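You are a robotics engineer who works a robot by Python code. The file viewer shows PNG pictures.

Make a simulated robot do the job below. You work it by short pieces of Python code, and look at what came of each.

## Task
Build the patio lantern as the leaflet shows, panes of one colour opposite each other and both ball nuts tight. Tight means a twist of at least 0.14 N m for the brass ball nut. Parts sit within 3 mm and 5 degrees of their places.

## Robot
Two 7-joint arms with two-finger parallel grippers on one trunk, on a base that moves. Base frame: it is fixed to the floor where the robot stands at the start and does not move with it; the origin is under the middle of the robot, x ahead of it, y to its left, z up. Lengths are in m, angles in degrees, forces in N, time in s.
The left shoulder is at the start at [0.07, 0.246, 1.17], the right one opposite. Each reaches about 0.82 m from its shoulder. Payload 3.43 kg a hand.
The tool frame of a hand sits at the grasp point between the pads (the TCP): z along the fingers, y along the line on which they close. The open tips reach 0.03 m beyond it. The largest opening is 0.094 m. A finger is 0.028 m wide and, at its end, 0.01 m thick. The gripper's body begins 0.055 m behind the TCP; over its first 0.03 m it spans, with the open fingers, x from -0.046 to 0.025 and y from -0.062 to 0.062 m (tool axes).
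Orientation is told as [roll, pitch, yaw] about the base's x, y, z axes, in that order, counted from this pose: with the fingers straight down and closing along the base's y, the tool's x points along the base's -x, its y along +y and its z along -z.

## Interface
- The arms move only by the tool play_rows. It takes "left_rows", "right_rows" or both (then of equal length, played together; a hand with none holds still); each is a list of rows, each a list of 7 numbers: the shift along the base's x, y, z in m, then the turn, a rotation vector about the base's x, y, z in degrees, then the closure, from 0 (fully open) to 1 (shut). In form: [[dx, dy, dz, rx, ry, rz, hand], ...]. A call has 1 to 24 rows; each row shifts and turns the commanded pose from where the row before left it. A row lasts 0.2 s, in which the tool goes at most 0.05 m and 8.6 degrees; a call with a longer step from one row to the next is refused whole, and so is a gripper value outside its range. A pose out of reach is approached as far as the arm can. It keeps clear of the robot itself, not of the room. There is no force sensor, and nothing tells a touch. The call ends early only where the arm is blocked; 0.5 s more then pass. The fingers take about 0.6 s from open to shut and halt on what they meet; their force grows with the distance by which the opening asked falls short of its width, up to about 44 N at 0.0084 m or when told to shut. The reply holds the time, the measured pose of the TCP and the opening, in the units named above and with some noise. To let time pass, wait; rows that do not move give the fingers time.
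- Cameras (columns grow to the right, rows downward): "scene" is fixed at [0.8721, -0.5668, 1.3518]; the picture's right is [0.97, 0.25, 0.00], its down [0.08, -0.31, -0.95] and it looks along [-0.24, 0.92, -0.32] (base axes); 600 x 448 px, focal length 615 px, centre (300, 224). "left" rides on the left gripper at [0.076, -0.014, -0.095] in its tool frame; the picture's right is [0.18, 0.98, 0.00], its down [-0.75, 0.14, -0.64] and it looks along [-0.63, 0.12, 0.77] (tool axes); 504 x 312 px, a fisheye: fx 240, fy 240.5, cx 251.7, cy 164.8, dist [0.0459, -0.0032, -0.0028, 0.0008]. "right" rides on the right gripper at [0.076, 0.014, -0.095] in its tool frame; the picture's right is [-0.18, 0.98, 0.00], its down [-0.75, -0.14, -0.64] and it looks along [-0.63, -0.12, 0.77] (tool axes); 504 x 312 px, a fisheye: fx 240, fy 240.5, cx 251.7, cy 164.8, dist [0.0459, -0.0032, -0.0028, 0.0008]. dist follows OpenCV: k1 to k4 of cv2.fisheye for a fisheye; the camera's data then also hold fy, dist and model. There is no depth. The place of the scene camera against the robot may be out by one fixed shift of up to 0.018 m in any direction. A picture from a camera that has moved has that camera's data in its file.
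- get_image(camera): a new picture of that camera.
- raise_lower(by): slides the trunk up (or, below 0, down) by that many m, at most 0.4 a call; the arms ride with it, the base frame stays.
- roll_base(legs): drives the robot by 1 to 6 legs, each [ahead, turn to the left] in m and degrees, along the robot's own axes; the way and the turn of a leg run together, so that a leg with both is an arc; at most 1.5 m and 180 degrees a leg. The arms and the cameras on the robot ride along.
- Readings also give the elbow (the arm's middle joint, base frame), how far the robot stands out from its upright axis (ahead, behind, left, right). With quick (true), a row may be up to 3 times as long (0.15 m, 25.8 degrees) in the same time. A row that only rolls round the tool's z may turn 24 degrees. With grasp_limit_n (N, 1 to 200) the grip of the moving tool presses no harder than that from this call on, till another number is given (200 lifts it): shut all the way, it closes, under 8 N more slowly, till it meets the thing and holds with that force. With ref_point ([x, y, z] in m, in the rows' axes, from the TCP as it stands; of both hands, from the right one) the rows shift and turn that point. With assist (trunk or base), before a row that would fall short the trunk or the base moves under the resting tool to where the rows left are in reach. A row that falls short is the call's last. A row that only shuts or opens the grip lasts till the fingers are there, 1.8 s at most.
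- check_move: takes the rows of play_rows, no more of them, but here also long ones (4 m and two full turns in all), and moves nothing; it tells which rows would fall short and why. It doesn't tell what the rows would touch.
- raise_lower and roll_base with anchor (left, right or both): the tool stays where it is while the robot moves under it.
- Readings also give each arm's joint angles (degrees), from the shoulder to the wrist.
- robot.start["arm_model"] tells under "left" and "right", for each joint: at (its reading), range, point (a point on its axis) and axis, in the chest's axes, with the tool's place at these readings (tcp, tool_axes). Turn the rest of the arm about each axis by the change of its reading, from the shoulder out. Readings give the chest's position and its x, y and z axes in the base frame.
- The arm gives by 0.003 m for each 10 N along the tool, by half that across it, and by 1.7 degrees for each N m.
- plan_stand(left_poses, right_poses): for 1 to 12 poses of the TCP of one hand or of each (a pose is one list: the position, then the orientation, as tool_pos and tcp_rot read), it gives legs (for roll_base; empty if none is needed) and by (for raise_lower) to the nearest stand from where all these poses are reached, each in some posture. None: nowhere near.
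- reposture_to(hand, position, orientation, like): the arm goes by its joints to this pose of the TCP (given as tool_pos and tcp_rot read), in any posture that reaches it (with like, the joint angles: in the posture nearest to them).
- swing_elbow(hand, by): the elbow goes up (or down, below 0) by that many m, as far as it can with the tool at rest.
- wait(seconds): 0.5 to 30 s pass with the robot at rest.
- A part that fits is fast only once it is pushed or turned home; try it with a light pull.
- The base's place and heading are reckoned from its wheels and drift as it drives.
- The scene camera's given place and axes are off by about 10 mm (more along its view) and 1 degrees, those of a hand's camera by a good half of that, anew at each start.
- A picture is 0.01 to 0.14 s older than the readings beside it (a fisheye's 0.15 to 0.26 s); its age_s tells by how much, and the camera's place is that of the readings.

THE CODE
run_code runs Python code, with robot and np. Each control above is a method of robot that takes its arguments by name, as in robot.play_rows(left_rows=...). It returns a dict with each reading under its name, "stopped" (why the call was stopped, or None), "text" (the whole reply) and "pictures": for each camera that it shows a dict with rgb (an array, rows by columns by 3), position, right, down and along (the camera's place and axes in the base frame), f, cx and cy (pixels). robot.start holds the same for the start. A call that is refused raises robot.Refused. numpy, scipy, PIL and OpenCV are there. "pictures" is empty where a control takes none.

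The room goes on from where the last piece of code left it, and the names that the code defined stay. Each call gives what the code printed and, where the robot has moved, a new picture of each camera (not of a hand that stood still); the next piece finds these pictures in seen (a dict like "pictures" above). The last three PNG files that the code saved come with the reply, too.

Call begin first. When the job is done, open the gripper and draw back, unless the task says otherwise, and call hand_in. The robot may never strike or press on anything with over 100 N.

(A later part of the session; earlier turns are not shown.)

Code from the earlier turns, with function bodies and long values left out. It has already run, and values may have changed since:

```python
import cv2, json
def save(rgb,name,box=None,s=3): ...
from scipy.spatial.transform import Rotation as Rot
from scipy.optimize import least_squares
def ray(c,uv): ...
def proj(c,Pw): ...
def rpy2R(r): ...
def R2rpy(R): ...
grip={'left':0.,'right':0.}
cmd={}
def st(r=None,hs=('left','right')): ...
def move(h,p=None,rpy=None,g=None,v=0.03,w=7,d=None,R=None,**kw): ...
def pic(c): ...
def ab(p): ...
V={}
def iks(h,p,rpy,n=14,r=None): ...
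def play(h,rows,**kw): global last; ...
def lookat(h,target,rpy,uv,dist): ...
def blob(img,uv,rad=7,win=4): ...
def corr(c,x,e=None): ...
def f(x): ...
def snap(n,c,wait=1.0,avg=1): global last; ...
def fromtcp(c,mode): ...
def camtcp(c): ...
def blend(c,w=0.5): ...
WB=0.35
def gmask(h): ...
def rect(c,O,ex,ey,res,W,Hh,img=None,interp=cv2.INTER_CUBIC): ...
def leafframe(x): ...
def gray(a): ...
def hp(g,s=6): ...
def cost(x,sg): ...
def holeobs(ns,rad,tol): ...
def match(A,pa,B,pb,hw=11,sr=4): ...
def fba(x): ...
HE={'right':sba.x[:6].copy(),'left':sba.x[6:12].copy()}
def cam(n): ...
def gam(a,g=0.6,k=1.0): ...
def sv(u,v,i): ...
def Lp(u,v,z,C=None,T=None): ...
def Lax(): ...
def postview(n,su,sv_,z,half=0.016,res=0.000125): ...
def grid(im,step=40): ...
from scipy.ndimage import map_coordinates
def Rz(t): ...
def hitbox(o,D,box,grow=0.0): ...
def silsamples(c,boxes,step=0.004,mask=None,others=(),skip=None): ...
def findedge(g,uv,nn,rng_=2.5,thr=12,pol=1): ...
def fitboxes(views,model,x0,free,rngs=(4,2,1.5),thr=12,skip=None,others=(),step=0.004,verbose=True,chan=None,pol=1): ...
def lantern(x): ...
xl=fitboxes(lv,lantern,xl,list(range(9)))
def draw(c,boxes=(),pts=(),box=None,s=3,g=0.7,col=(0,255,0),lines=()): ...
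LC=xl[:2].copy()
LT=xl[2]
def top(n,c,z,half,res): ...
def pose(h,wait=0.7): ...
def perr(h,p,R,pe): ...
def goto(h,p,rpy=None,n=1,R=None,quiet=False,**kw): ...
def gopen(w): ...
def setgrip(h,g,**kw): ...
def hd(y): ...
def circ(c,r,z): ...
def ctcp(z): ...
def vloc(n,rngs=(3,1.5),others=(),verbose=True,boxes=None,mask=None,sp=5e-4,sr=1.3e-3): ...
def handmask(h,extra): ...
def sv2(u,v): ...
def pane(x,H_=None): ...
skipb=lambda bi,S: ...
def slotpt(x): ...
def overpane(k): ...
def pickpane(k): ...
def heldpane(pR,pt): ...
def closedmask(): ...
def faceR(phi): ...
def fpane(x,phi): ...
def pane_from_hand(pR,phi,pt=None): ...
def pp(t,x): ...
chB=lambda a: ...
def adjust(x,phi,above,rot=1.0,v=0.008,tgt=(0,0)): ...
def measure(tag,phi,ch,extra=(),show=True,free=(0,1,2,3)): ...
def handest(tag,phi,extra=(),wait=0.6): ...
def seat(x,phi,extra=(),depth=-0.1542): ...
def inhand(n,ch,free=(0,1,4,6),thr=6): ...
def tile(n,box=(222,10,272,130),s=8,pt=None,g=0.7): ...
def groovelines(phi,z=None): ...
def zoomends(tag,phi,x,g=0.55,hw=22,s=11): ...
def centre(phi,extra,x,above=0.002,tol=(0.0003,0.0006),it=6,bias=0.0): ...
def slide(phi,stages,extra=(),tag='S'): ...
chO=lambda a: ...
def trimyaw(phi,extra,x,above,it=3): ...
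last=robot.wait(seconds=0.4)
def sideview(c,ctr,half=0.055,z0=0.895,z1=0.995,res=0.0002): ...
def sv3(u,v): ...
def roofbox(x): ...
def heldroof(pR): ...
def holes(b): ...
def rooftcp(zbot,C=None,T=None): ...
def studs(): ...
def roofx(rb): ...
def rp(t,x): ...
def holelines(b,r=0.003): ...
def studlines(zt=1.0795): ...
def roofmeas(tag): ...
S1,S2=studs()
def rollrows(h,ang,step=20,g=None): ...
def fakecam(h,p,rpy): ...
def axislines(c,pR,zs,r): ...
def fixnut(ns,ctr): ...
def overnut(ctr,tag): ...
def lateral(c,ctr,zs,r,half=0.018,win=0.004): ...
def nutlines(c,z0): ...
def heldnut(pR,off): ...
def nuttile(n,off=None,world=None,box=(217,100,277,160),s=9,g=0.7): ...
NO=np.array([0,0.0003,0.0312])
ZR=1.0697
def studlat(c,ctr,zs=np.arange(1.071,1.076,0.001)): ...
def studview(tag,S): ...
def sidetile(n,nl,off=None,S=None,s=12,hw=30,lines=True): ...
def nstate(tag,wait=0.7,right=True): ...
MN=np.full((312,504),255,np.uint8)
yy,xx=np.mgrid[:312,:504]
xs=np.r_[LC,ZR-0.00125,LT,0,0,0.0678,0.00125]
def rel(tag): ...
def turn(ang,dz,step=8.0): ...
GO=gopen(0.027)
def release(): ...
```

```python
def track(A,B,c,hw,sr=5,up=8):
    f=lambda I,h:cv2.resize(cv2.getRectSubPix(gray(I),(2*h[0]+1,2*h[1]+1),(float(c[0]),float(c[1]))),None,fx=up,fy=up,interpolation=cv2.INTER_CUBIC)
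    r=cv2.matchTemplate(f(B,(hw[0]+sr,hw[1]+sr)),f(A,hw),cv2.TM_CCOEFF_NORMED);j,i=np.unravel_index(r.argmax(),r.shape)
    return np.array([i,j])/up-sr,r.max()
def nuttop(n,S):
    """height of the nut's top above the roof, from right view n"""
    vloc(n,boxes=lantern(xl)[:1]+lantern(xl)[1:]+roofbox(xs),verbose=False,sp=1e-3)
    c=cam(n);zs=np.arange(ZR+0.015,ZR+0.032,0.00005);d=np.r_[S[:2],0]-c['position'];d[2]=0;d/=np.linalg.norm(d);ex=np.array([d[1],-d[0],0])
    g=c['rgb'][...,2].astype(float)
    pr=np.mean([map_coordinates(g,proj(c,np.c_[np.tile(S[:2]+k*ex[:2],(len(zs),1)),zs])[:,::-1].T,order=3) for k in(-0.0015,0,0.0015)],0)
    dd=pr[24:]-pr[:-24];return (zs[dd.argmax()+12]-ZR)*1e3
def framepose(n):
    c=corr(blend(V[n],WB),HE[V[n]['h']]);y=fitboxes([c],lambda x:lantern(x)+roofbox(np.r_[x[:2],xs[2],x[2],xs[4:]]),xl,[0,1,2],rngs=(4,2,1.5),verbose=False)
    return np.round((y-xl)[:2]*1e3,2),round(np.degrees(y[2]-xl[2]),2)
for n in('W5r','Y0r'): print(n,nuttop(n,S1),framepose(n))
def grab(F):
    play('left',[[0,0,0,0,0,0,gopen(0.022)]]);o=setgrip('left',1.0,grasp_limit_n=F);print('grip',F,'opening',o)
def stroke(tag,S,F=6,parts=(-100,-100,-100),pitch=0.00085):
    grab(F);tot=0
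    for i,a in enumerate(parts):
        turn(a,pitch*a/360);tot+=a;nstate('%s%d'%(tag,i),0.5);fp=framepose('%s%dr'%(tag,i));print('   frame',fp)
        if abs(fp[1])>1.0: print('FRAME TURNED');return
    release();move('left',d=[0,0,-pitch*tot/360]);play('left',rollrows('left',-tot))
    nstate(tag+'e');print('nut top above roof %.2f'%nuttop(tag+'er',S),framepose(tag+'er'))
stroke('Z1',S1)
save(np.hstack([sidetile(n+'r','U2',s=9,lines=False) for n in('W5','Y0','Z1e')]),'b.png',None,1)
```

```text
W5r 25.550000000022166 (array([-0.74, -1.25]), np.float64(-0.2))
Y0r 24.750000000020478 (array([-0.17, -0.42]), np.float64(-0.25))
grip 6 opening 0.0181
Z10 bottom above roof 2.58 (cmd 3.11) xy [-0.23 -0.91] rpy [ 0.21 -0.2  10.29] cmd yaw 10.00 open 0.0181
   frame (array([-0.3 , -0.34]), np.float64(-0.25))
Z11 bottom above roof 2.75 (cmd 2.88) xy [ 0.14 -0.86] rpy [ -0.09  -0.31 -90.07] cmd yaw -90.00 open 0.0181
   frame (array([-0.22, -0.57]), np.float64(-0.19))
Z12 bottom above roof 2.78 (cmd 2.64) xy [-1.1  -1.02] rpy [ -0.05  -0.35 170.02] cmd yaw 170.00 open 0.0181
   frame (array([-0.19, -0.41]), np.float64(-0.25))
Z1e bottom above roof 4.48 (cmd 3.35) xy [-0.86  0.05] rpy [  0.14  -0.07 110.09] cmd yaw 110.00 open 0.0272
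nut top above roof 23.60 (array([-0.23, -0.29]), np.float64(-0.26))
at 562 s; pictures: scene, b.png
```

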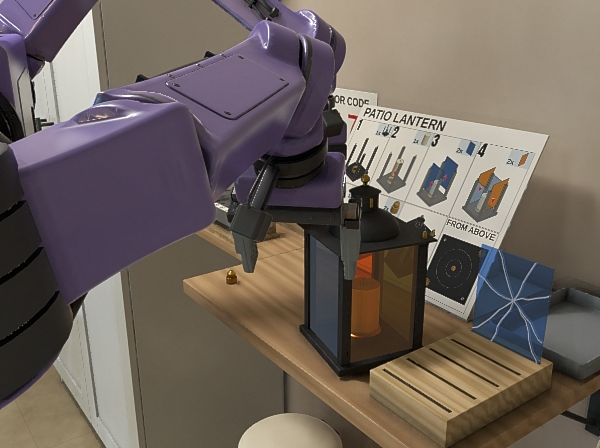

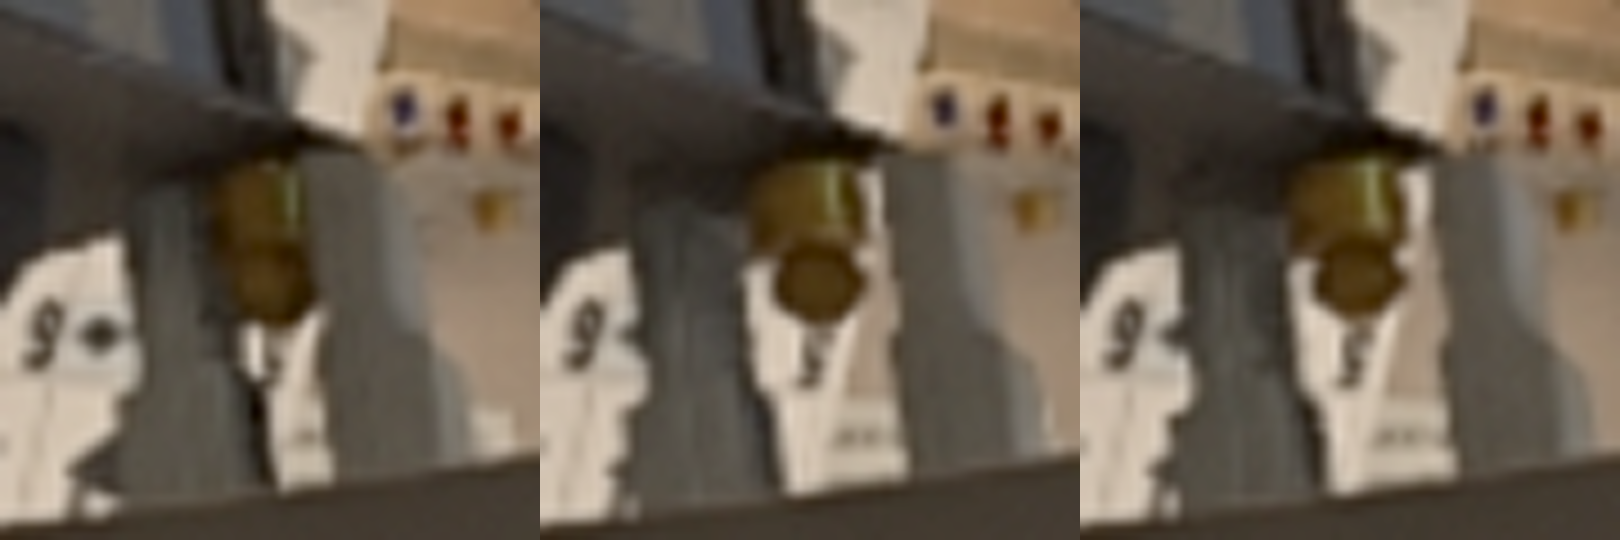

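```python
stroke('Z2',S1);stroke('Z3',S1)
save(np.hstack([sidetile(n+'r','U2',s=9,lines=False) for n in('Z1e','Z2e','Z3e')]),'b.png',None,1)
```

```text
grip 6 opening 0.018
Z20 bottom above roof 4.03 (cmd 3.11) xy [-1.22  0.42] rpy [ 0.06  0.06 10.28] cmd yaw 10.00 open 0.0175
   frame (array([-0.31, -0.43]), np.float64(-0.27))
Z21 bottom above roof 4.35 (cmd 2.88) xy [-0.16  0.13] rpy [  0.4    0.05 -89.95] cmd yaw -90.00 open 0.0175
   frame (array([-0.12,  0.3 ]), np.float64(-0.14))
Z22 bottom above roof 3.02 (cmd 2.64) xy [-0.49 -0.35] rpy [  0.04   0.14 170.19] cmd yaw 170.00 open 0.0175
   frame (array([-0.14,  0.28]), np.float64(-0.16))
Z2e bottom above roof 5.10 (cmd 3.35) xy [-0.53  0.7 ] rpy [ -0.17  -0.14 110.18] cmd yaw 110.00 open 0.0275
nut top above roof 23.10 (array([-0.22,  0.72]), np.float64(-0.24))
grip 6 opening 0.0183
Z30 bottom above roof 5.69 (cmd 3.11) xy [-0.76 -0.32] rpy [ 0.3   0.12 10.16] cmd yaw 10.00 open 0.0183
   frame (array([0.15, 0.05]), np.float64(-0.09))
Z31 bottom above roof 5.43 (cmd 2.88) xy [-0.94 -0.84] rpy [  0.04   0.   -89.71] cmd yaw -90.00 open 0.0184
   frame (array([-0.92, -0.69]), np.float64(-0.13))
Z32 bottom above roof 5.65 (cmd 2.64) xy [-0.75 -0.59] rpy [  0.08  -0.12 170.41] cmd yaw 170.00 open 0.0184
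   frame (array([-0.88, -0.88]), np.float64(-0.12))
Z3e bottom above roof 5.54 (cmd 3.35) xy [-0.22  0.77] rpy [  0.31  -0.13 110.43] cmd yaw 110.00 open 0.0268
nut top above roof 22.95 (array([-0.93, -0.45]), np.float64(-0.15))
at 597 s; pictures: scene, b.png
```

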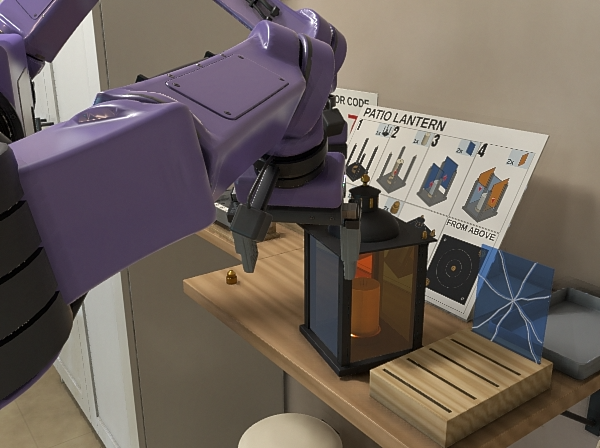

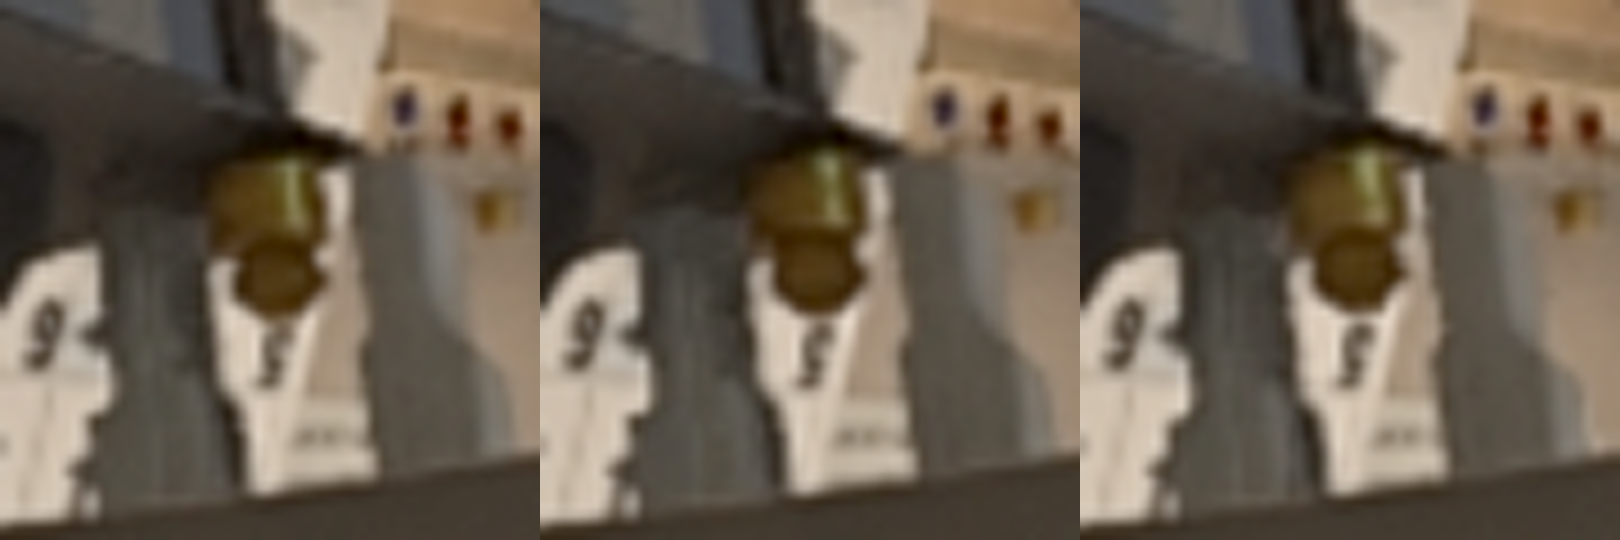

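```python
def recentre(S,off,h=0.002,it=2,yaw=110):
    for i in range(it):
        snap('rc','left',0.6);p,R=vloc('rc',boxes=roofbox(xs),mask=MN,verbose=False,sp=1.5e-3,sr=1.3e-3)
        Rt=rpy2R([0,0,yaw]);tgt=np.r_[S[:2]+off,ZR+h]-Rt@NO;e=tgt-p
        print('  recentre',np.round(e*1e3,2),np.round(R2rpy(R),2))
        if np.abs(e[:2]).max()<0.0004 and abs(e[2])<0.0006: break
        cmd['left']=(p,R);move('left',tgt,R=Rt,v=0.003)
OFF1=np.array([0.0003,0.0])
recentre(S1,OFF1);stroke('Z4',S1)
recentre(S1,OFF1);stroke('Z5',S1)
save(np.hstack([sidetile(n+'r','U2',s=9,lines=False) for n in('Z3e','Z4e','Z5e')]),'b.png',None,1)
```

```text
recentre [ 0.03 -0.01 -4.06] [  0.3   -0.12 110.45]
  recentre [ 0.16  0.08 -0.45] [ -0.27  -0.11 109.93]
grip 6 opening 0.0181
Z40 bottom above roof 1.72 (cmd 1.76) xy [-0.72 -1.  ] rpy [-0.39 -0.02  9.91] cmd yaw 10.00 open 0.0174
   frame (array([-0.88, -0.85]), np.float64(-0.1))
Z41 bottom above roof 1.57 (cmd 1.53) xy [-0.44 -0.07] rpy [ -0.2    0.33 -90.13] cmd yaw -90.00 open 0.0174
   frame (array([-0.83, -0.78]), np.float64(-0.13))
Z42 bottom above roof 1.96 (cmd 1.29) xy [ 0.01 -1.15] rpy [ -0.43   0.06 169.84] cmd yaw 170.00 open 0.0176
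   frame (array([-0.91, -0.81]), np.float64(-0.18))
Z4e bottom above roof 1.81 (cmd 2.00) xy [ 0.09 -0.44] rpy [ -0.02  -0.01 109.93] cmd yaw 110.00 open 0.0272
nut top above roof 22.90 (array([-0.87, -0.68]), np.float64(-0.15))
  recentre [-0.33  0.6  -0.4 ] [ -0.04  -0.   109.98]
  recentre [ 0.7  -0.1  -0.27] [ -0.07   0.01 109.99]
grip 6 opening 0.018
Z50 bottom above roof 1.34 (cmd 1.76) xy [0.28 0.56] rpy [-0.03  0.03 10.07] cmd yaw 10.00 open 0.0183
   frame (array([-0.84, -0.86]), np.float64(-0.12))
Z51 bottom above roof 2.30 (cmd 1.53) xy [-0.64  0.86] rpy [ -0.18   0.11 -90.07] cmd yaw -90.00 open 0.0184
   frame (array([-0.89, -0.82]), np.float64(-0.14))
Z52 bottom above roof 2.02 (cmd 1.29) xy [ 0.57 -0.77] rpy [  0.06   0.15 170.  ] cmd yaw 170.00 open 0.018
   frame (array([-1.12, -1.33]), np.float64(-0.14))
Z5e bottom above roof 1.75 (cmd 2.00) xy [-0.58  0.27] rpy [ -0.1   -0.13 110.26] cmd yaw 110.00 open 0.0272
nut top above roof 22.95 (array([-0.58, -0.59]), np.float64(-0.18))
at 636 s; pictures: scene, left, b.png
```

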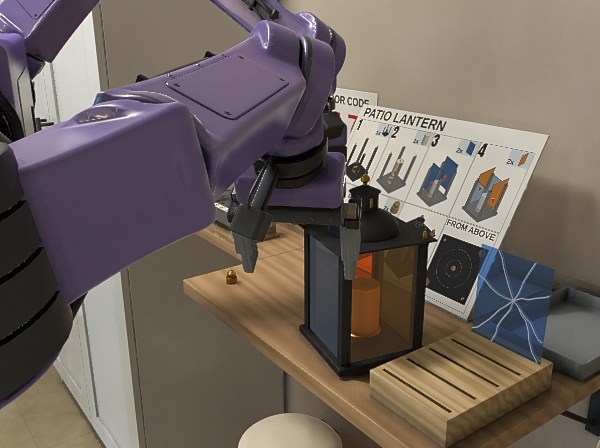

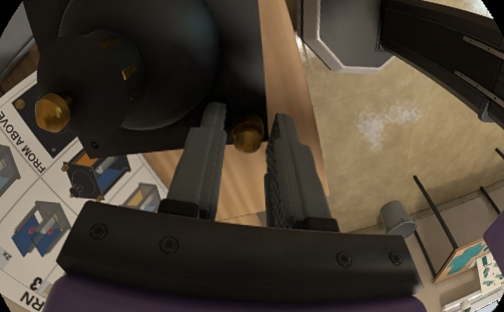

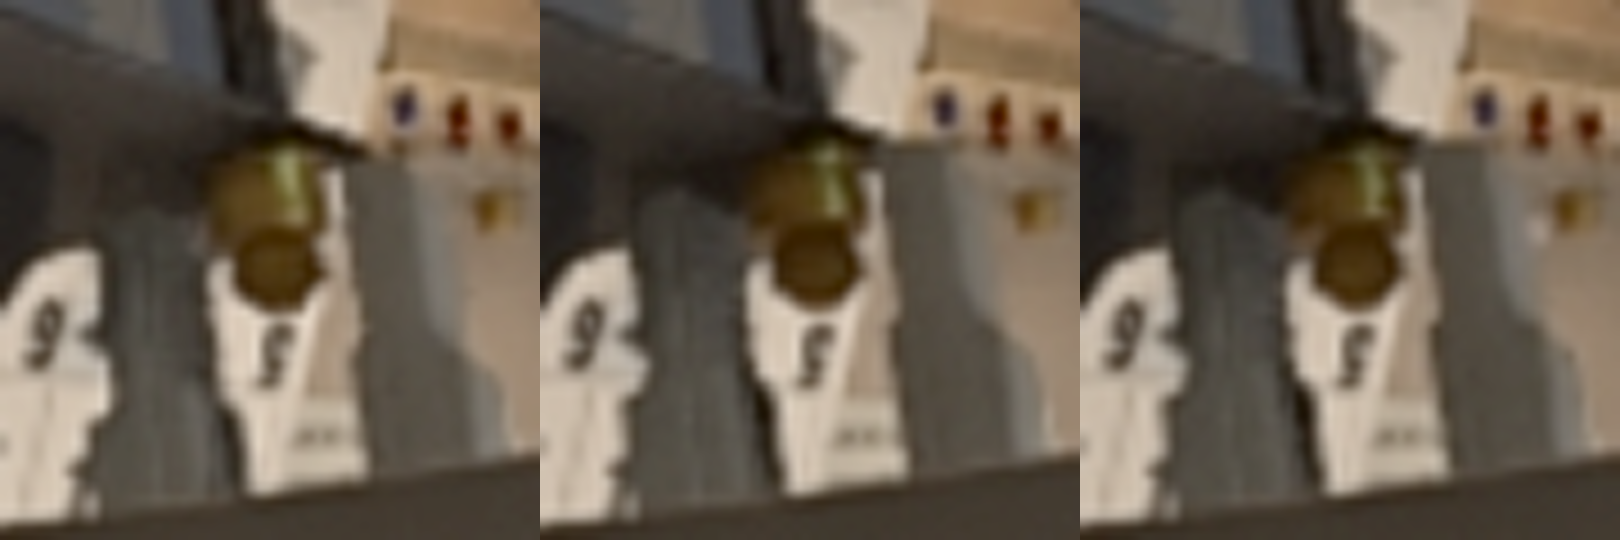

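```python
def tstate(tag,wait=0.7):
    c=snap(tag,'left',wait,avg=2);snap(tag+'r','right',0,avg=2)
    pb,Rb=blend(c,WB)['tcpb'];p,R=vloc(tag,boxes=roofbox(xs),mask=MN,verbose=False,sp=2e-3,sr=4e-3)
    cy=R2rpy(cmd['left'][1])[2];fp=framepose(tag+'r');w=lambda a:(a+180)%360-180
    print('%s cmd %.1f lag read %.2f lag vs roof %.2f frame %s %.2f open %.4f h %.2f'%(tag,cy,w(R2rpy(Rb)[2]-cy),w(R2rpy(R)[2]-cy),fp[0],fp[1],last['left_opening'],((p+R@NO)[2]-ZR)*1e3))
    return fp[1]
recentre(S1,OFF1,h=0.0016)
turn(-4,0);tstate('t0')
grab(16);f0=tstate('t1')
for i in range(12):
    turn(-4,0,step=2);f_=tstate('t%d'%(i+2))
    if abs(f_-f0)>0.8: break
```

```text
recentre [-0.23  0.26 -0.71] [ -0.1   -0.12 110.25]
  recentre [-0.32 -0.67 -0.31] [ -0.06   0.32 109.8 ]
t0 cmd 106.0 lag read 0.24 lag vs roof 0.48 frame [-0.54 -0.69] -0.19 open 0.0272 h 1.63
grip 16 opening 0.0175
t1 cmd 106.0 lag read 0.20 lag vs roof 0.45 frame [-0.55 -0.73] -0.20 open 0.0175 h 1.33
t2 cmd 102.0 lag read 0.17 lag vs roof 0.32 frame [-0.54 -0.75] -0.19 open 0.0175 h 1.54
t3 cmd 98.0 lag read 0.21 lag vs roof 0.38 frame [-0.54 -0.72] -0.18 open 0.0175 h 1.59
t4 cmd 94.0 lag read 0.26 lag vs roof 0.42 frame [-0.53 -0.73] -0.16 open 0.0175 h 1.40
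t5 cmd 90.0 lag read 0.23 lag vs roof 0.35 frame [-0.63 -0.78] -0.19 open 0.0175 h 2.10
t6 cmd 86.0 lag read 0.29 lag vs roof 0.41 frame [-0.57 -0.8 ] -0.19 open 0.0176 h 2.00
t7 cmd 82.0 lag read 0.21 lag vs roof 0.28 frame [-0.08 -0.93] -0.17 open 0.0179 h 2.00
t8 cmd 78.0 lag read 0.31 lag vs roof 0.49 frame [-0.75 -0.21] -0.14 open 0.0181 h 1.64
t9 cmd 74.0 lag read 0.22 lag vs roof 0.33 frame [-0.78 -0.17] -0.16 open 0.0182 h 1.64
t10 cmd 70.0 lag read 0.11 lag vs roof 0.25 frame [-0.83 -0.18] -0.16 open 0.0181 h 1.90
t11 cmd 66.0 lag read 0.11 lag vs roof 0.29 frame [-0.75 -0.18] -0.15 open 0.0180 h 1.52
t12 cmd 62.0 lag read 0.06 lag vs roof 0.20 frame [-0.69 -0.27] -0.12 open 0.0177 h 1.86
t13 cmd 58.0 lag read -0.12 lag vs roof -0.00 frame [-0.75 -0.21] -0.13 open 0.0174 h 2.50
at 660 s; pictures: scene, left
```

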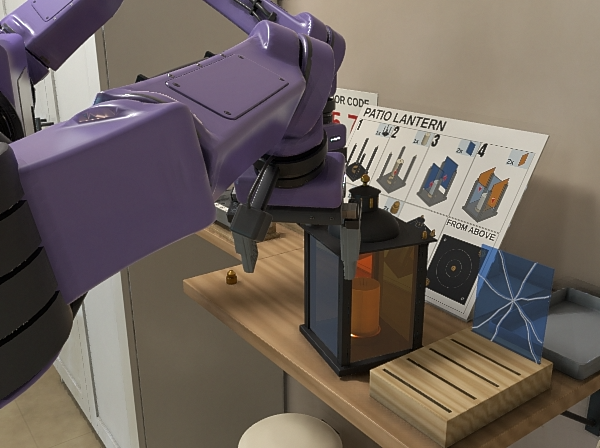

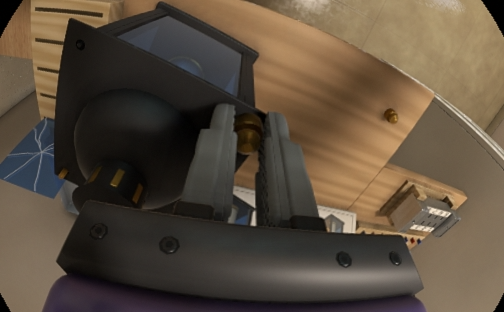

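```python
def relmotion(a,b):
    """camera motion between two left views, from roof/frame edges"""
    out=[]
    for n in(a,b):
        V['_tmp']=dict(V[a]);V['_tmp']['rgb']=V[n]['rgb']
        p,R=vloc('_tmp',boxes=roofbox(xs)+lantern(xl)[:1],mask=MW,verbose=False,sp=2e-3,sr=1e-2);out.append((p,R))
    return np.round((out[1][0]-out[0][0])*1e3,2),np.round(Rot.from_matrix(out[1][1]@out[0][1].T).as_rotvec(degrees=True),3)
MW=np.full((312,504),255,np.uint8)
cv2.fillPoly(MW,[np.array([(40,312),(42,195),(150,190),(180,122),(195,96),(305,104),(325,145),(350,212),(425,220),(432,312)])],0)
MW[np.hypot(xx-251.7,yy-164.8)>258]=0
def lkrot(a,b):
    """camera rotation + shift between two left views from tracked background points (depth from the shelf plane or roof)"""
    g0=gray(V[a]['rgb']).astype(np.uint8);g1=gray(V[b]['rgb']).astype(np.uint8)
    m=cv2.erode(MW,np.ones((15,15)))
    pts=cv2.goodFeaturesToTrack(g0,150,0.02,8,mask=m)
    q,s,e=cv2.calcOpticalFlowPyrLK(g0,g1,pts,None,winSize=(13,13));ok=s[:,0]>0;p0=pts[ok,0].astype(float);p1=q[ok,0].astype(float)
    c=corr(blend(V[a],WB),HE['left']);D=ray(c,p0)
    t=np.where(D[:,2]<-0.2,(0.9-c['position'][2])/np.minimum(D[:,2],-0.2),0.8);Pw=c['position']+D*t[:,None]
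    A_=np.array([ab(p) for p in Pw]);off=(A_[:,0]<0.53)|(A_[:,1]<-0.7)|(A_[:,1]>0.22);t=np.where(off,t*3,t)
    for bx in roofbox(xs)+[(np.r_[LC,0.985],Rz(LT),np.array([0.06,0.06,0.08]))]:
        h,tn=hitbox(c['position'],D,bx,0.003);t=np.where(h&(tn<t),tn,t)
    Pw=c['position']+D*t[:,None]
    s=least_squares(lambda e:(proj(corr(c,np.zeros(6),e),Pw)-p1).ravel(),np.zeros(6),x_scale=1e-3,loss='cauchy',f_scale=0.08)
    return np.round(s.x[:3]*1e3,2),np.round(np.degrees(s.x[3:]),3),len(p0)
for i in range(3):
    turn(-3,0,step=1.5);tstate('u%d'%i)
J0=last['left_joint angles']
release();tstate('u3')
print(J0,last['left_joint angles'])
print(relmotion('u2','u3'),lkrot('u2','u3'))
print('free close',relmotion('t0','t1'),lkrot('t0','t1'));print('running release',relmotion('X2','X3'),lkrot('X2','X3'))
```

```text
u0 cmd 55.0 lag read 0.10 lag vs roof 0.16 frame [-0.75 -0.23] -0.13 open 0.0167 h 2.53
u1 cmd 52.0 lag read 0.23 lag vs roof 0.34 frame [-0.81 -0.13] -0.11 open 0.0167 h 2.73
u2 cmd 49.0 lag read 0.07 lag vs roof 0.16 frame [-0.77 -0.31] -0.11 open 0.0167 h 2.73
u3 cmd 49.0 lag read 0.07 lag vs roof 0.17 frame [-0.74 -0.29] -0.10 open 0.0271 h 1.46
[132.4, 3.8, 52.9, 92.5, -22.3, -75.5, 98.1] [132.5, 3.8, 52.8, 92.8, -22.3, -75.4, 98.1]
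(array([-0.85, -0.46, -0.25]), array([-0.01 ,  0.019, -0.033])) (array([-0.79, -0.47, -0.13]), array([-0.008,  0.022,  0.023]), 84)
free close (array([-0.  , -0.25, -0.31]), array([ 0.039,  0.046, -0.056])) (array([ 0.04,  0.08, -0.39]), array([-0.014,  0.072, -0.079]), 79)
running release (array([ 0.51,  0.02, -0.34]), array([-0.009, -0.057, -0.017])) (array([ 0.02, -0.29, -0.25]), array([ 0.015, -0.065, -0.028]), 100)
at 667 s; pictures: scene, left
```

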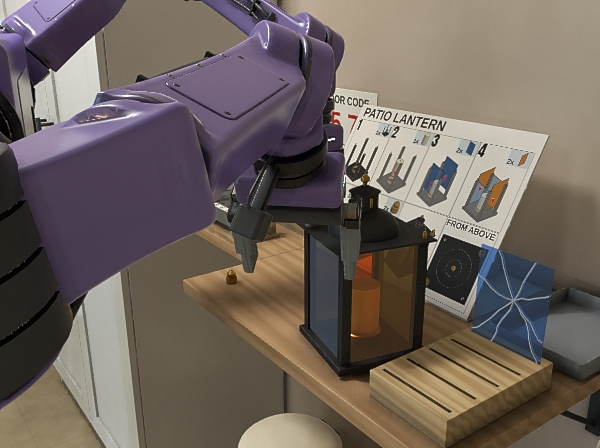

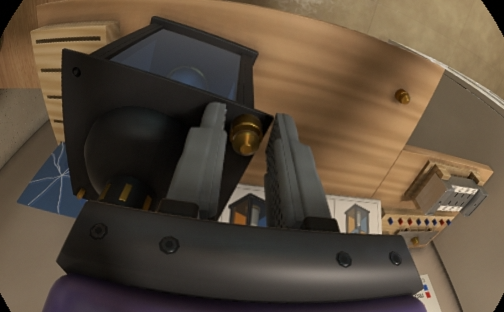

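```python
recentre(S1,OFF1,h=0.0016,yaw=49,it=1)
grab(16);f0=tstate('v0')
for i in range(18):
    turn(-5,0,step=2.5);f_=tstate('v%d'%(i+1),0.6)
    if abs(f_-f0)>0.8: break
save(np.vstack([np.hstack([draw(cam('v%d'%i),box=(227,105,270,160),s=4) for i in range(k,k+9)]) for k in(0,9)]),'a.png',None,1)
```

```text
recentre [0.17 0.98 0.17] [ 0.29 -0.12 49.17]
grip 16 opening 0.0172
v0 cmd 49.0 lag read -0.02 lag vs roof 0.08 frame [-0.41  0.47] -0.05 open 0.0172 h 2.79
v1 cmd 44.0 lag read 0.12 lag vs roof 0.32 frame [-0.46  0.42] -0.04 open 0.0172 h 2.60
v2 cmd 39.0 lag read -0.03 lag vs roof 0.05 frame [-0.38  0.54] -0.03 open 0.0172 h 2.15
v3 cmd 34.0 lag read 0.15 lag vs roof 0.24 frame [-0.46  0.56] -0.14 open 0.0172 h 1.97
v4 cmd 29.0 lag read 0.17 lag vs roof 0.30 frame [-0.48  0.69] -0.17 open 0.0172 h 2.65
v5 cmd 24.0 lag read -0.00 lag vs roof 0.24 frame [-0.4   0.58] -0.15 open 0.0173 h 2.54
v6 cmd 19.0 lag read -0.08 lag vs roof 0.05 frame [-0.48  0.6 ] -0.22 open 0.0178 h 2.80
v7 cmd 14.0 lag read 0.26 lag vs roof 0.34 frame [ 0.   -0.84] -0.06 open 0.0180 h 2.32
v8 cmd 9.0 lag read 0.01 lag vs roof 0.17 frame [-0.48 -0.46] -0.17 open 0.0178 h 2.30
v9 cmd 4.0 lag read 0.12 lag vs roof 0.24 frame [-0.35 -1.15] -0.23 open 0.0181 h 2.05
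v10 cmd -1.0 lag read 0.10 lag vs roof 0.19 frame [-0.3  -1.17] -0.23 open 0.0180 h 2.07
v11 cmd -6.0 lag read 0.09 lag vs roof 0.16 frame [-0.31 -1.17] -0.20 open 0.0179 h 1.52
v12 cmd -11.0 lag read -0.19 lag vs roof -0.09 frame [-0.3  -1.09] -0.23 open 0.0173 h 1.70
v13 cmd -16.0 lag read -0.08 lag vs roof -0.03 frame [-0.3  -1.16] -0.25 open 0.0171 h 2.44
v14 cmd -21.0 lag read 0.03 lag vs roof 0.06 frame [-0.29 -1.23] -0.21 open 0.0171 h 1.84
v15 cmd -26.0 lag read 0.19 lag vs roof 0.21 frame [-0.3  -1.13] -0.23 open 0.0171 h 1.76
v16 cmd -31.0 lag read -0.14 lag vs roof -0.10 frame [-0.33 -1.13] -0.24 open 0.0171 h 2.01
v17 cmd -36.0 lag read 0.06 lag vs roof 0.45 frame [-0.29 -1.15] -0.27 open 0.0174 h 2.02
v18 cmd -41.0 lag read -0.09 lag vs roof 0.25 frame [-0.27 -1.13] -0.25 open 0.0177 h 2.76
at 695 s; pictures: scene, left, a.png
```

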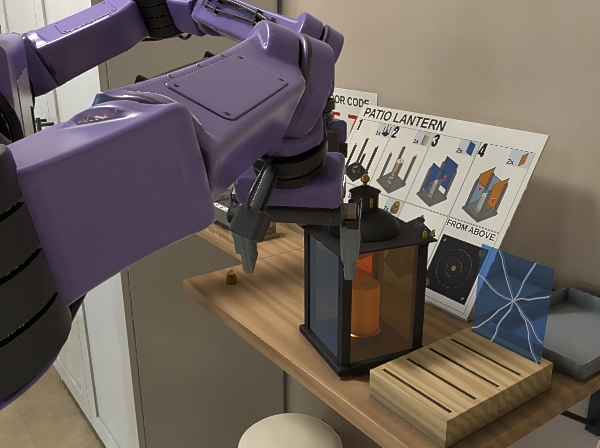

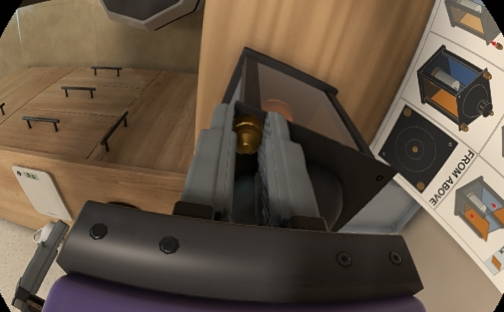

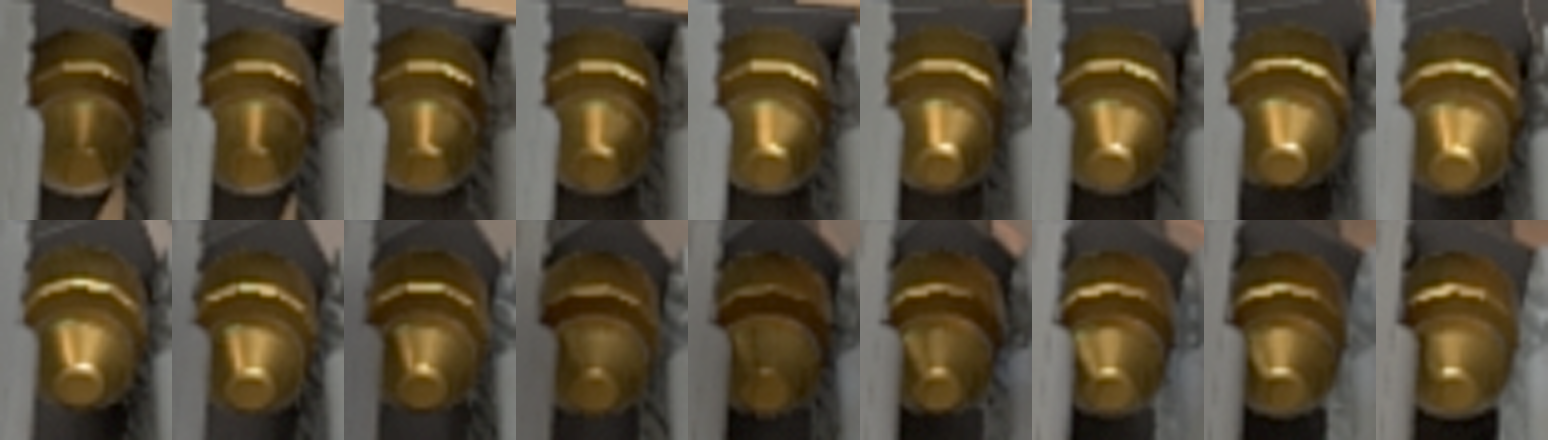

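```python
def nuttopview(n,z=0.010,half=0.012,res=0.0001,world=False):
    c=corr(blend(V[n],WB),HE['left']);p,R=blend(V[n],WB)['tcpb']
    ctr=np.r_[(p+R@NO)[:2],ZR+z];N=int(2*half/res)
    ex,ey=(R[:,1],-R[:,0]) if not world else (np.array([1.,0,0]),np.array([0,-1.,0]))
    im=gam(rect(c,ctr-ex*half-ey*half,ex,ey,res,N,N),0.7,1.5)
    return im
ims=[nuttopview('v%d'%i)[:130] for i in range(18)]
for i,im in enumerate(ims): cv2.putText(im,'%d'%(49-5*i),(2,12),0,0.45,(0,255,0))
save(np.vstack([np.hstack(ims[k:k+3]) for k in range(0,18,3)]),'a.png',None,2)
```

```text
at 695 s; pictures: a.png
```

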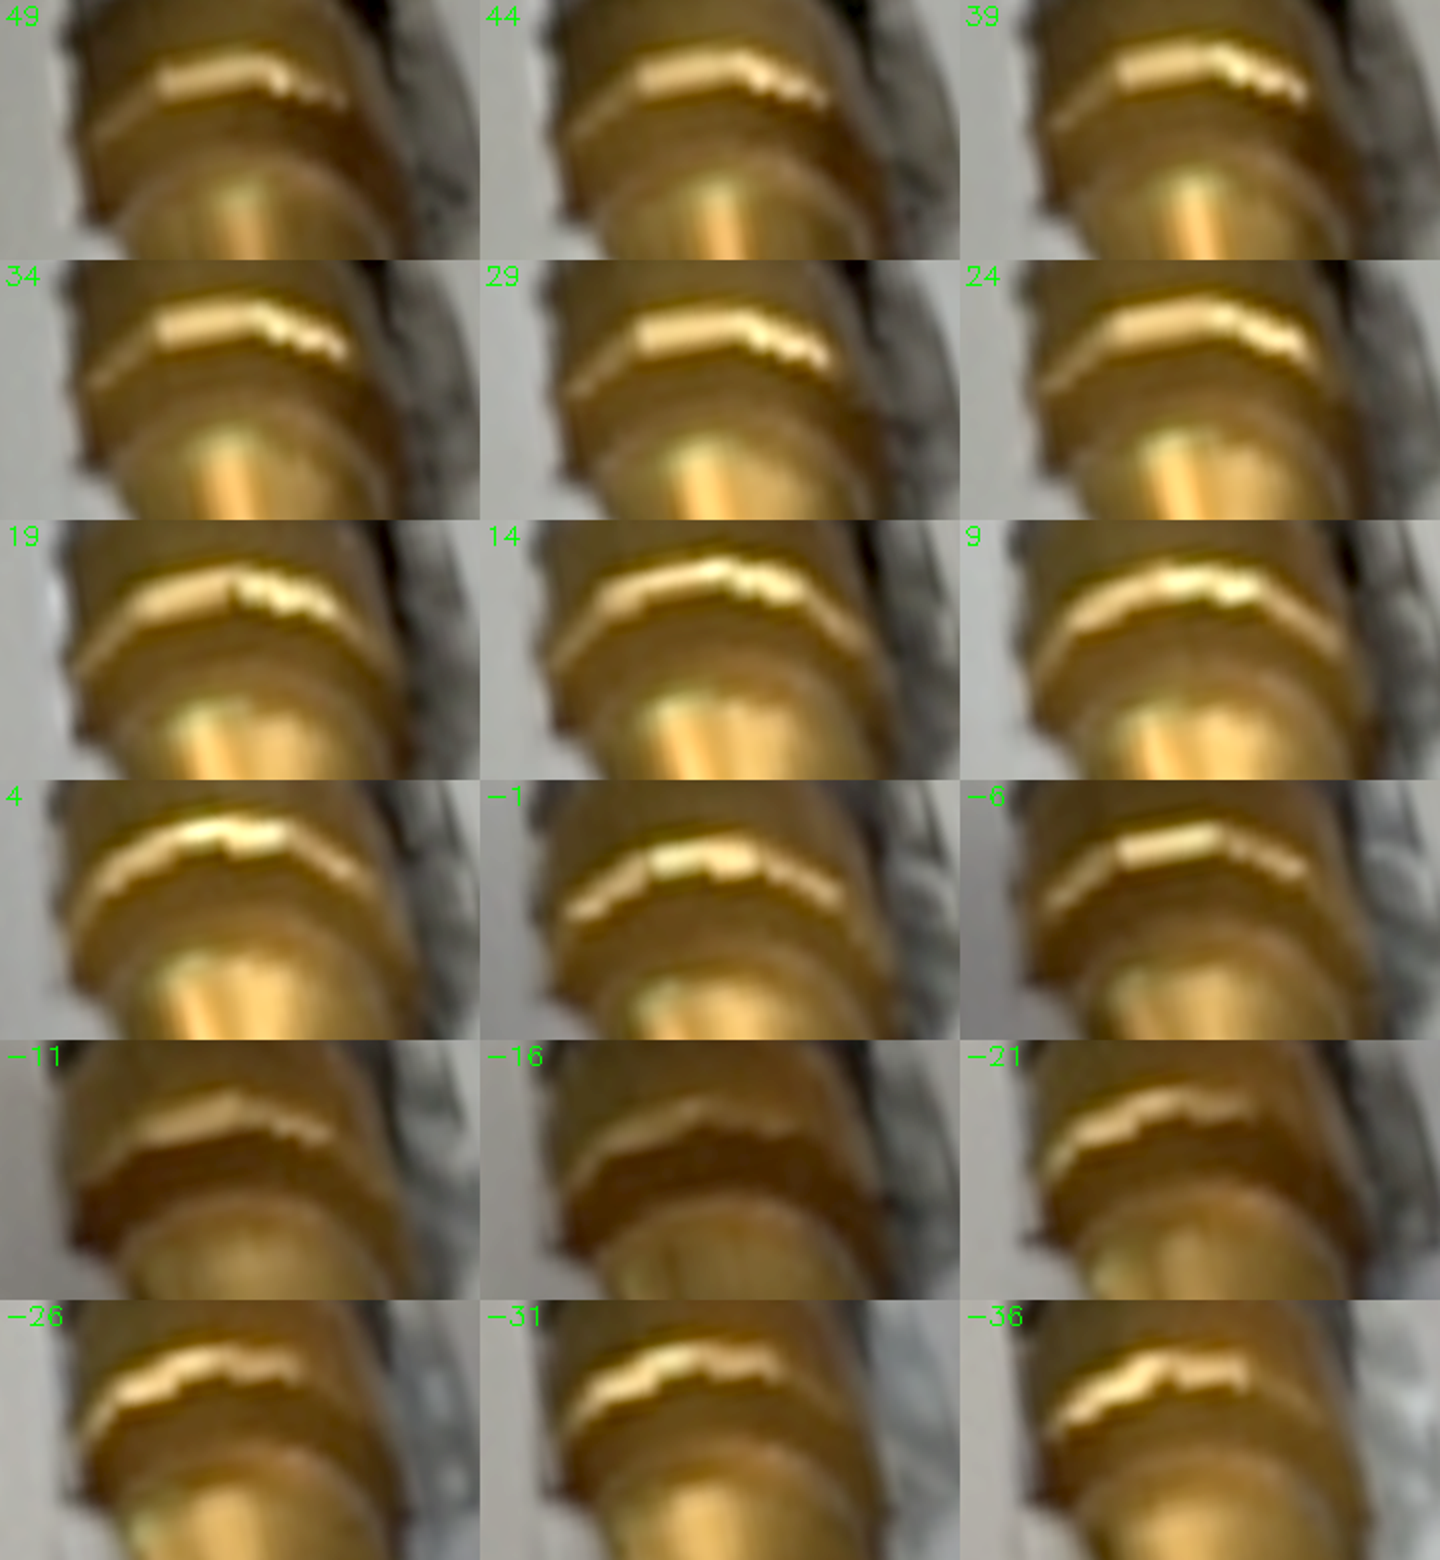

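```python
release()
play('left',rollrows('left',110-R2rpy(cmd['left'][1])[2]))
recentre(S1,OFF1,h=0.0008,it=3)
nstate('w');print('nut top %.2f'%nuttop('wr',S1))
grab(26);f0=tstate('w0')
def facets(ns,fn='a.png'):
    ims=[nuttopview(n)[:130] for n in ns]
    for n,im in zip(ns,ims): cv2.putText(im,'%d'%round(R2rpy(V[n]['tcp'][1])[2]),(2,12),0,0.45,(0,255,0))
    while len(ims)%4: ims.append(ims[0]*0)
    save(np.vstack([np.hstack(ims[k:k+4]) for k in range(0,len(ims),4)]),fn,None,1.6)
ns=['w0']
for i in range(19):
    turn(-5,0,step=2.5);f_=tstate('w%d'%(i+1),0.6);ns.append('w%d'%(i+1))
    if abs(f_-f0)>0.8: break
facets(ns)
```

```text
recentre [-0.07 -0.65 -0.93] [ -0.13   0.01 110.21]
  recentre [ 0.29 -0.06 -0.23] [ -0.25   0.08 109.53]
w bottom above roof 0.98 (cmd 0.80) xy [-0.31 -0.22] rpy [ -0.25   0.08 109.44] cmd yaw 110.00 open 0.0267
nut top 22.90
grip 26 opening 0.0171
w0 cmd 110.0 lag read -0.59 lag vs roof -0.45 frame [-0.68  0.64] -0.25 open 0.0171 h 0.83
w1 cmd 105.0 lag read -0.15 lag vs roof -0.01 frame [-0.1  -0.31] -0.22 open 0.0171 h 0.96
w2 cmd 100.0 lag read -0.25 lag vs roof 0.04 frame [-0.02 -0.24] -0.23 open 0.0172 h 1.03
w3 cmd 95.0 lag read -0.20 lag vs roof 0.09 frame [-0.59 -2.27] -0.25 open 0.0172 h 0.95
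w4 cmd 90.0 lag read -0.38 lag vs roof -0.15 frame [-0.64 -2.29] -0.25 open 0.0172 h 1.54
w5 cmd 85.0 lag read -0.29 lag vs roof -0.01 frame [-0.57 -2.28] -0.25 open 0.0172 h 1.63
w6 cmd 80.0 lag read -0.44 lag vs roof -0.13 frame [-0.6  -2.21] -0.27 open 0.0172 h 1.03
w7 cmd 75.0 lag read -0.01 lag vs roof 0.26 frame [-0.64 -2.16] -0.28 open 0.0172 h 0.98
w8 cmd 70.0 lag read -0.05 lag vs roof 0.27 frame [-0.64 -2.18] -0.26 open 0.0172 h 1.16
w9 cmd 65.0 lag read 0.01 lag vs roof 0.35 frame [-0.67 -2.23] -0.28 open 0.0172 h 1.41
w10 cmd 60.0 lag read -0.04 lag vs roof 0.20 frame [-0.26 -0.28] -0.24 open 0.0172 h 1.65
w11 cmd 55.0 lag read -0.01 lag vs roof 0.31 frame [ 0.29 -1.23] -0.33 open 0.0169 h 1.58
w12 cmd 50.0 lag read -0.14 lag vs roof 0.22 frame [ 0.28 -1.19] -0.31 open 0.0169 h 1.38
w13 cmd 45.0 lag read 0.01 lag vs roof 0.27 frame [ 0.69 -1.05] -0.35 open 0.0169 h 1.54
w14 cmd 40.0 lag read -0.04 lag vs roof 0.19 frame [ 0.7  -1.02] -0.28 open 0.0170 h 1.60
w15 cmd 35.0 lag read -0.08 lag vs roof 0.19 frame [ 0.57 -1.04] -0.34 open 0.0175 h 0.74
w16 cmd 30.0 lag read -0.14 lag vs roof 0.12 frame [ 0.73 -1.13] -0.30 open 0.0177 h 0.92
w17 cmd 25.0 lag read -0.44 lag vs roof -0.13 frame [ 0.63 -1.  ] -0.32 open 0.0178 h 1.41
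w18 cmd 20.0 lag read -0.22 lag vs roof -0.01 frame [ 0.66 -1.01] -0.31 open 0.0177 h 0.80
w19 cmd 15.0 lag read -0.51 lag vs roof -0.29 frame [ 0.63 -0.91] -0.30 open 0.0175 h 0.91
at 728 s; pictures: scene, left, a.png
```

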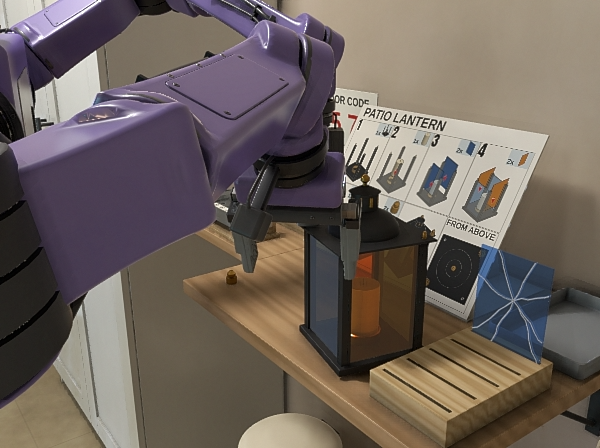

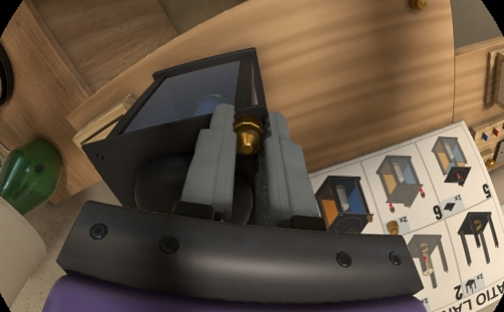

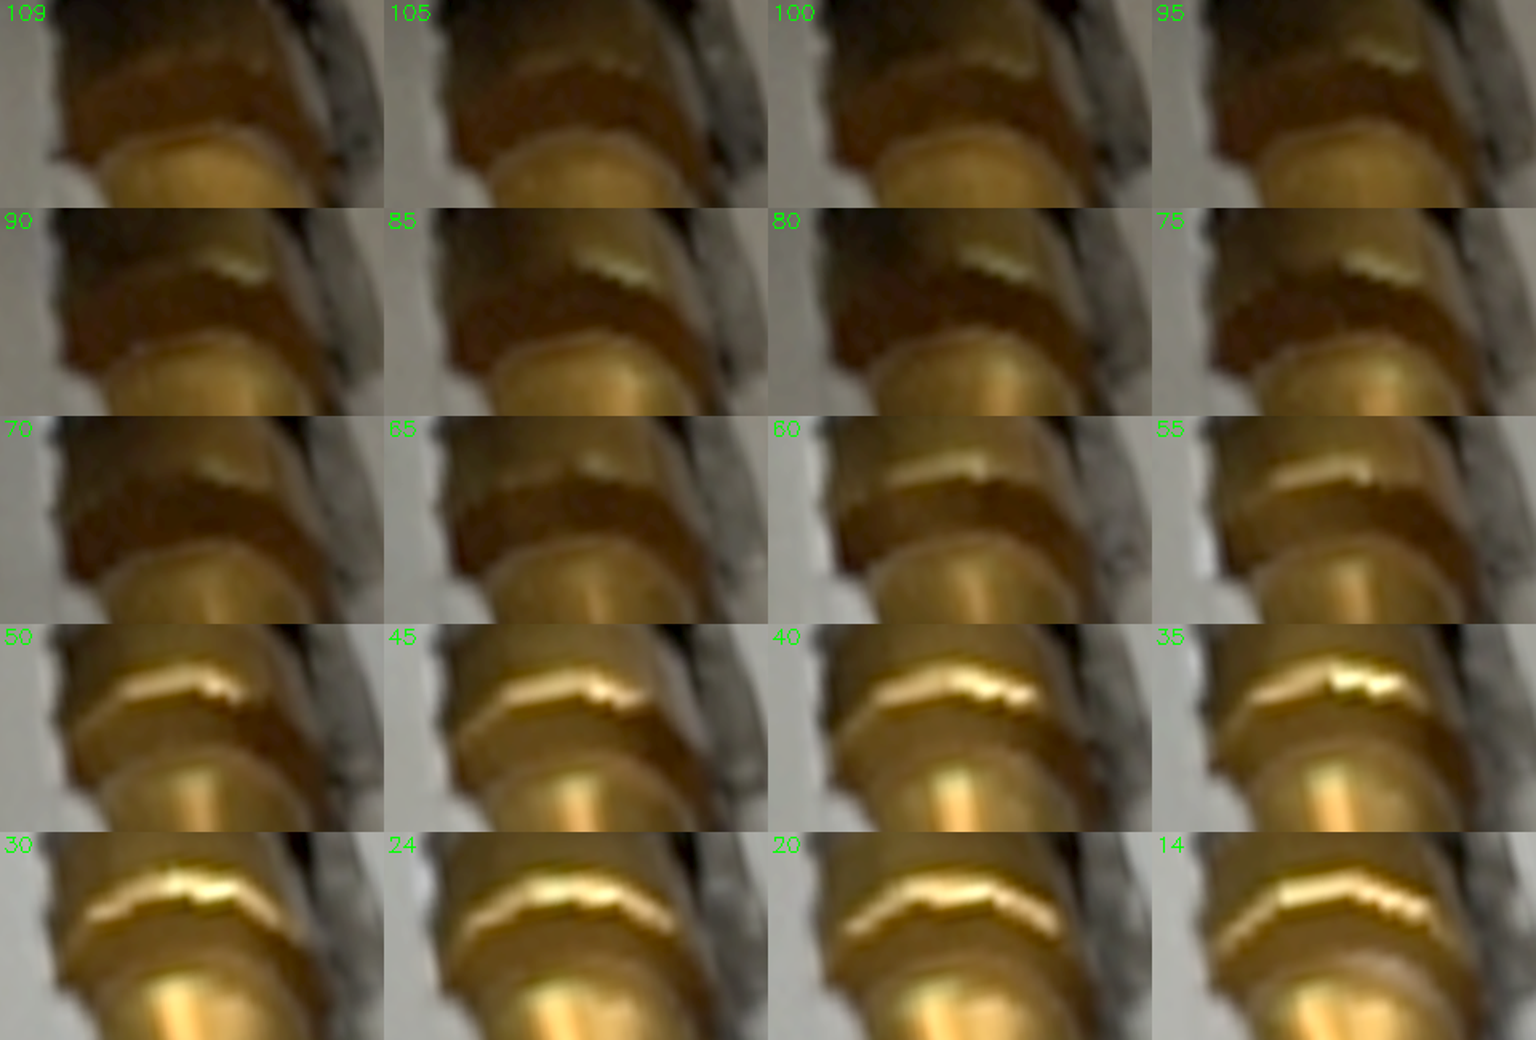

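```python
import inspect
st()
```

```text
left [0.682, 0.1855, 1.1015] [-0.1, 0.1, 14.4] open 0.0175 J [125.1, 8.6, 60.7, 92.6, -30.0, -82.3, 71.2] elb [0.4022, 0.3401, 1.393]
right [0.7219, -0.0177, 1.116] [0.2, -25.2, 94.5] open 0.0937 J [131.0, 86.6, 59.5, 140.5, -53.8, -82.9, 17.5] elb [0.6888, -0.4359, 1.2555]
t 728.4 stopped None base [0.2952, -0.0549, 34.9] chest [0.2944, -0.0564, 1.2384]
at 728 s; pictures: none, as the robot has not moved
```

```python
release();play('left',rollrows('left',95))
recentre(S1,OFF1,h=0.001)
tstate('u0')
grab(35)
tstate('u1')
names=['u1']
for i in range(10):
    turn(-5,0,5);fy=tstate('u%d'%(i+2));names.append('u%d'%(i+2))
    if abs(fy)>0.9: print('frame turned');break
facets(names)
```

```text
recentre [ 0.37  0.05 -0.36] [  0.16   0.19 109.78]
u0 cmd 110.0 lag read -0.44 lag vs roof -0.25 frame [ 0.62 -0.9 ] -0.30 open 0.0271 h 1.17
grip 35 opening 0.0176
u1 cmd 110.0 lag read -0.44 lag vs roof -0.25 frame [ 0.68 -0.98] -0.31 open 0.0176 h 1.07
u2 cmd 105.0 lag read -0.39 lag vs roof -0.23 frame [ 0.65 -1.  ] -0.33 open 0.0173 h 1.03
u3 cmd 100.0 lag read -0.10 lag vs roof 0.05 frame [ 0.63 -1.  ] -0.30 open 0.0171 h 0.89
u4 cmd 95.0 lag read -0.53 lag vs roof -0.25 frame [ 0.65 -0.96] -0.31 open 0.0169 h 1.01
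u5 cmd 90.0 lag read 0.04 lag vs roof 0.26 frame [ 0.63 -0.97] -0.35 open 0.0165 h 1.73
u6 cmd 85.0 lag read -0.13 lag vs roof 0.21 frame [ 0.66 -1.04] -0.33 open 0.0171 h 1.75
u7 cmd 80.0 lag read -0.05 lag vs roof 0.19 frame [ 0.64 -1.04] -0.34 open 0.0171 h 1.20
u8 cmd 75.0 lag read -0.21 lag vs roof 0.19 frame [ 0.65 -0.91] -0.34 open 0.0171 h 1.16
u9 cmd 70.0 lag read 0.05 lag vs roof 0.40 frame [ 0.67 -0.94] -0.33 open 0.0172 h 1.17
u10 cmd 65.0 lag read 0.03 lag vs roof 0.39 frame [ 0.62 -1.  ] -0.36 open 0.0174 h 1.61
u11 cmd 60.0 lag read -0.08 lag vs roof 0.23 frame [ 0.62 -0.94] -0.34 open 0.0176 h 1.70
at 747 s; pictures: scene, left, a.png
```

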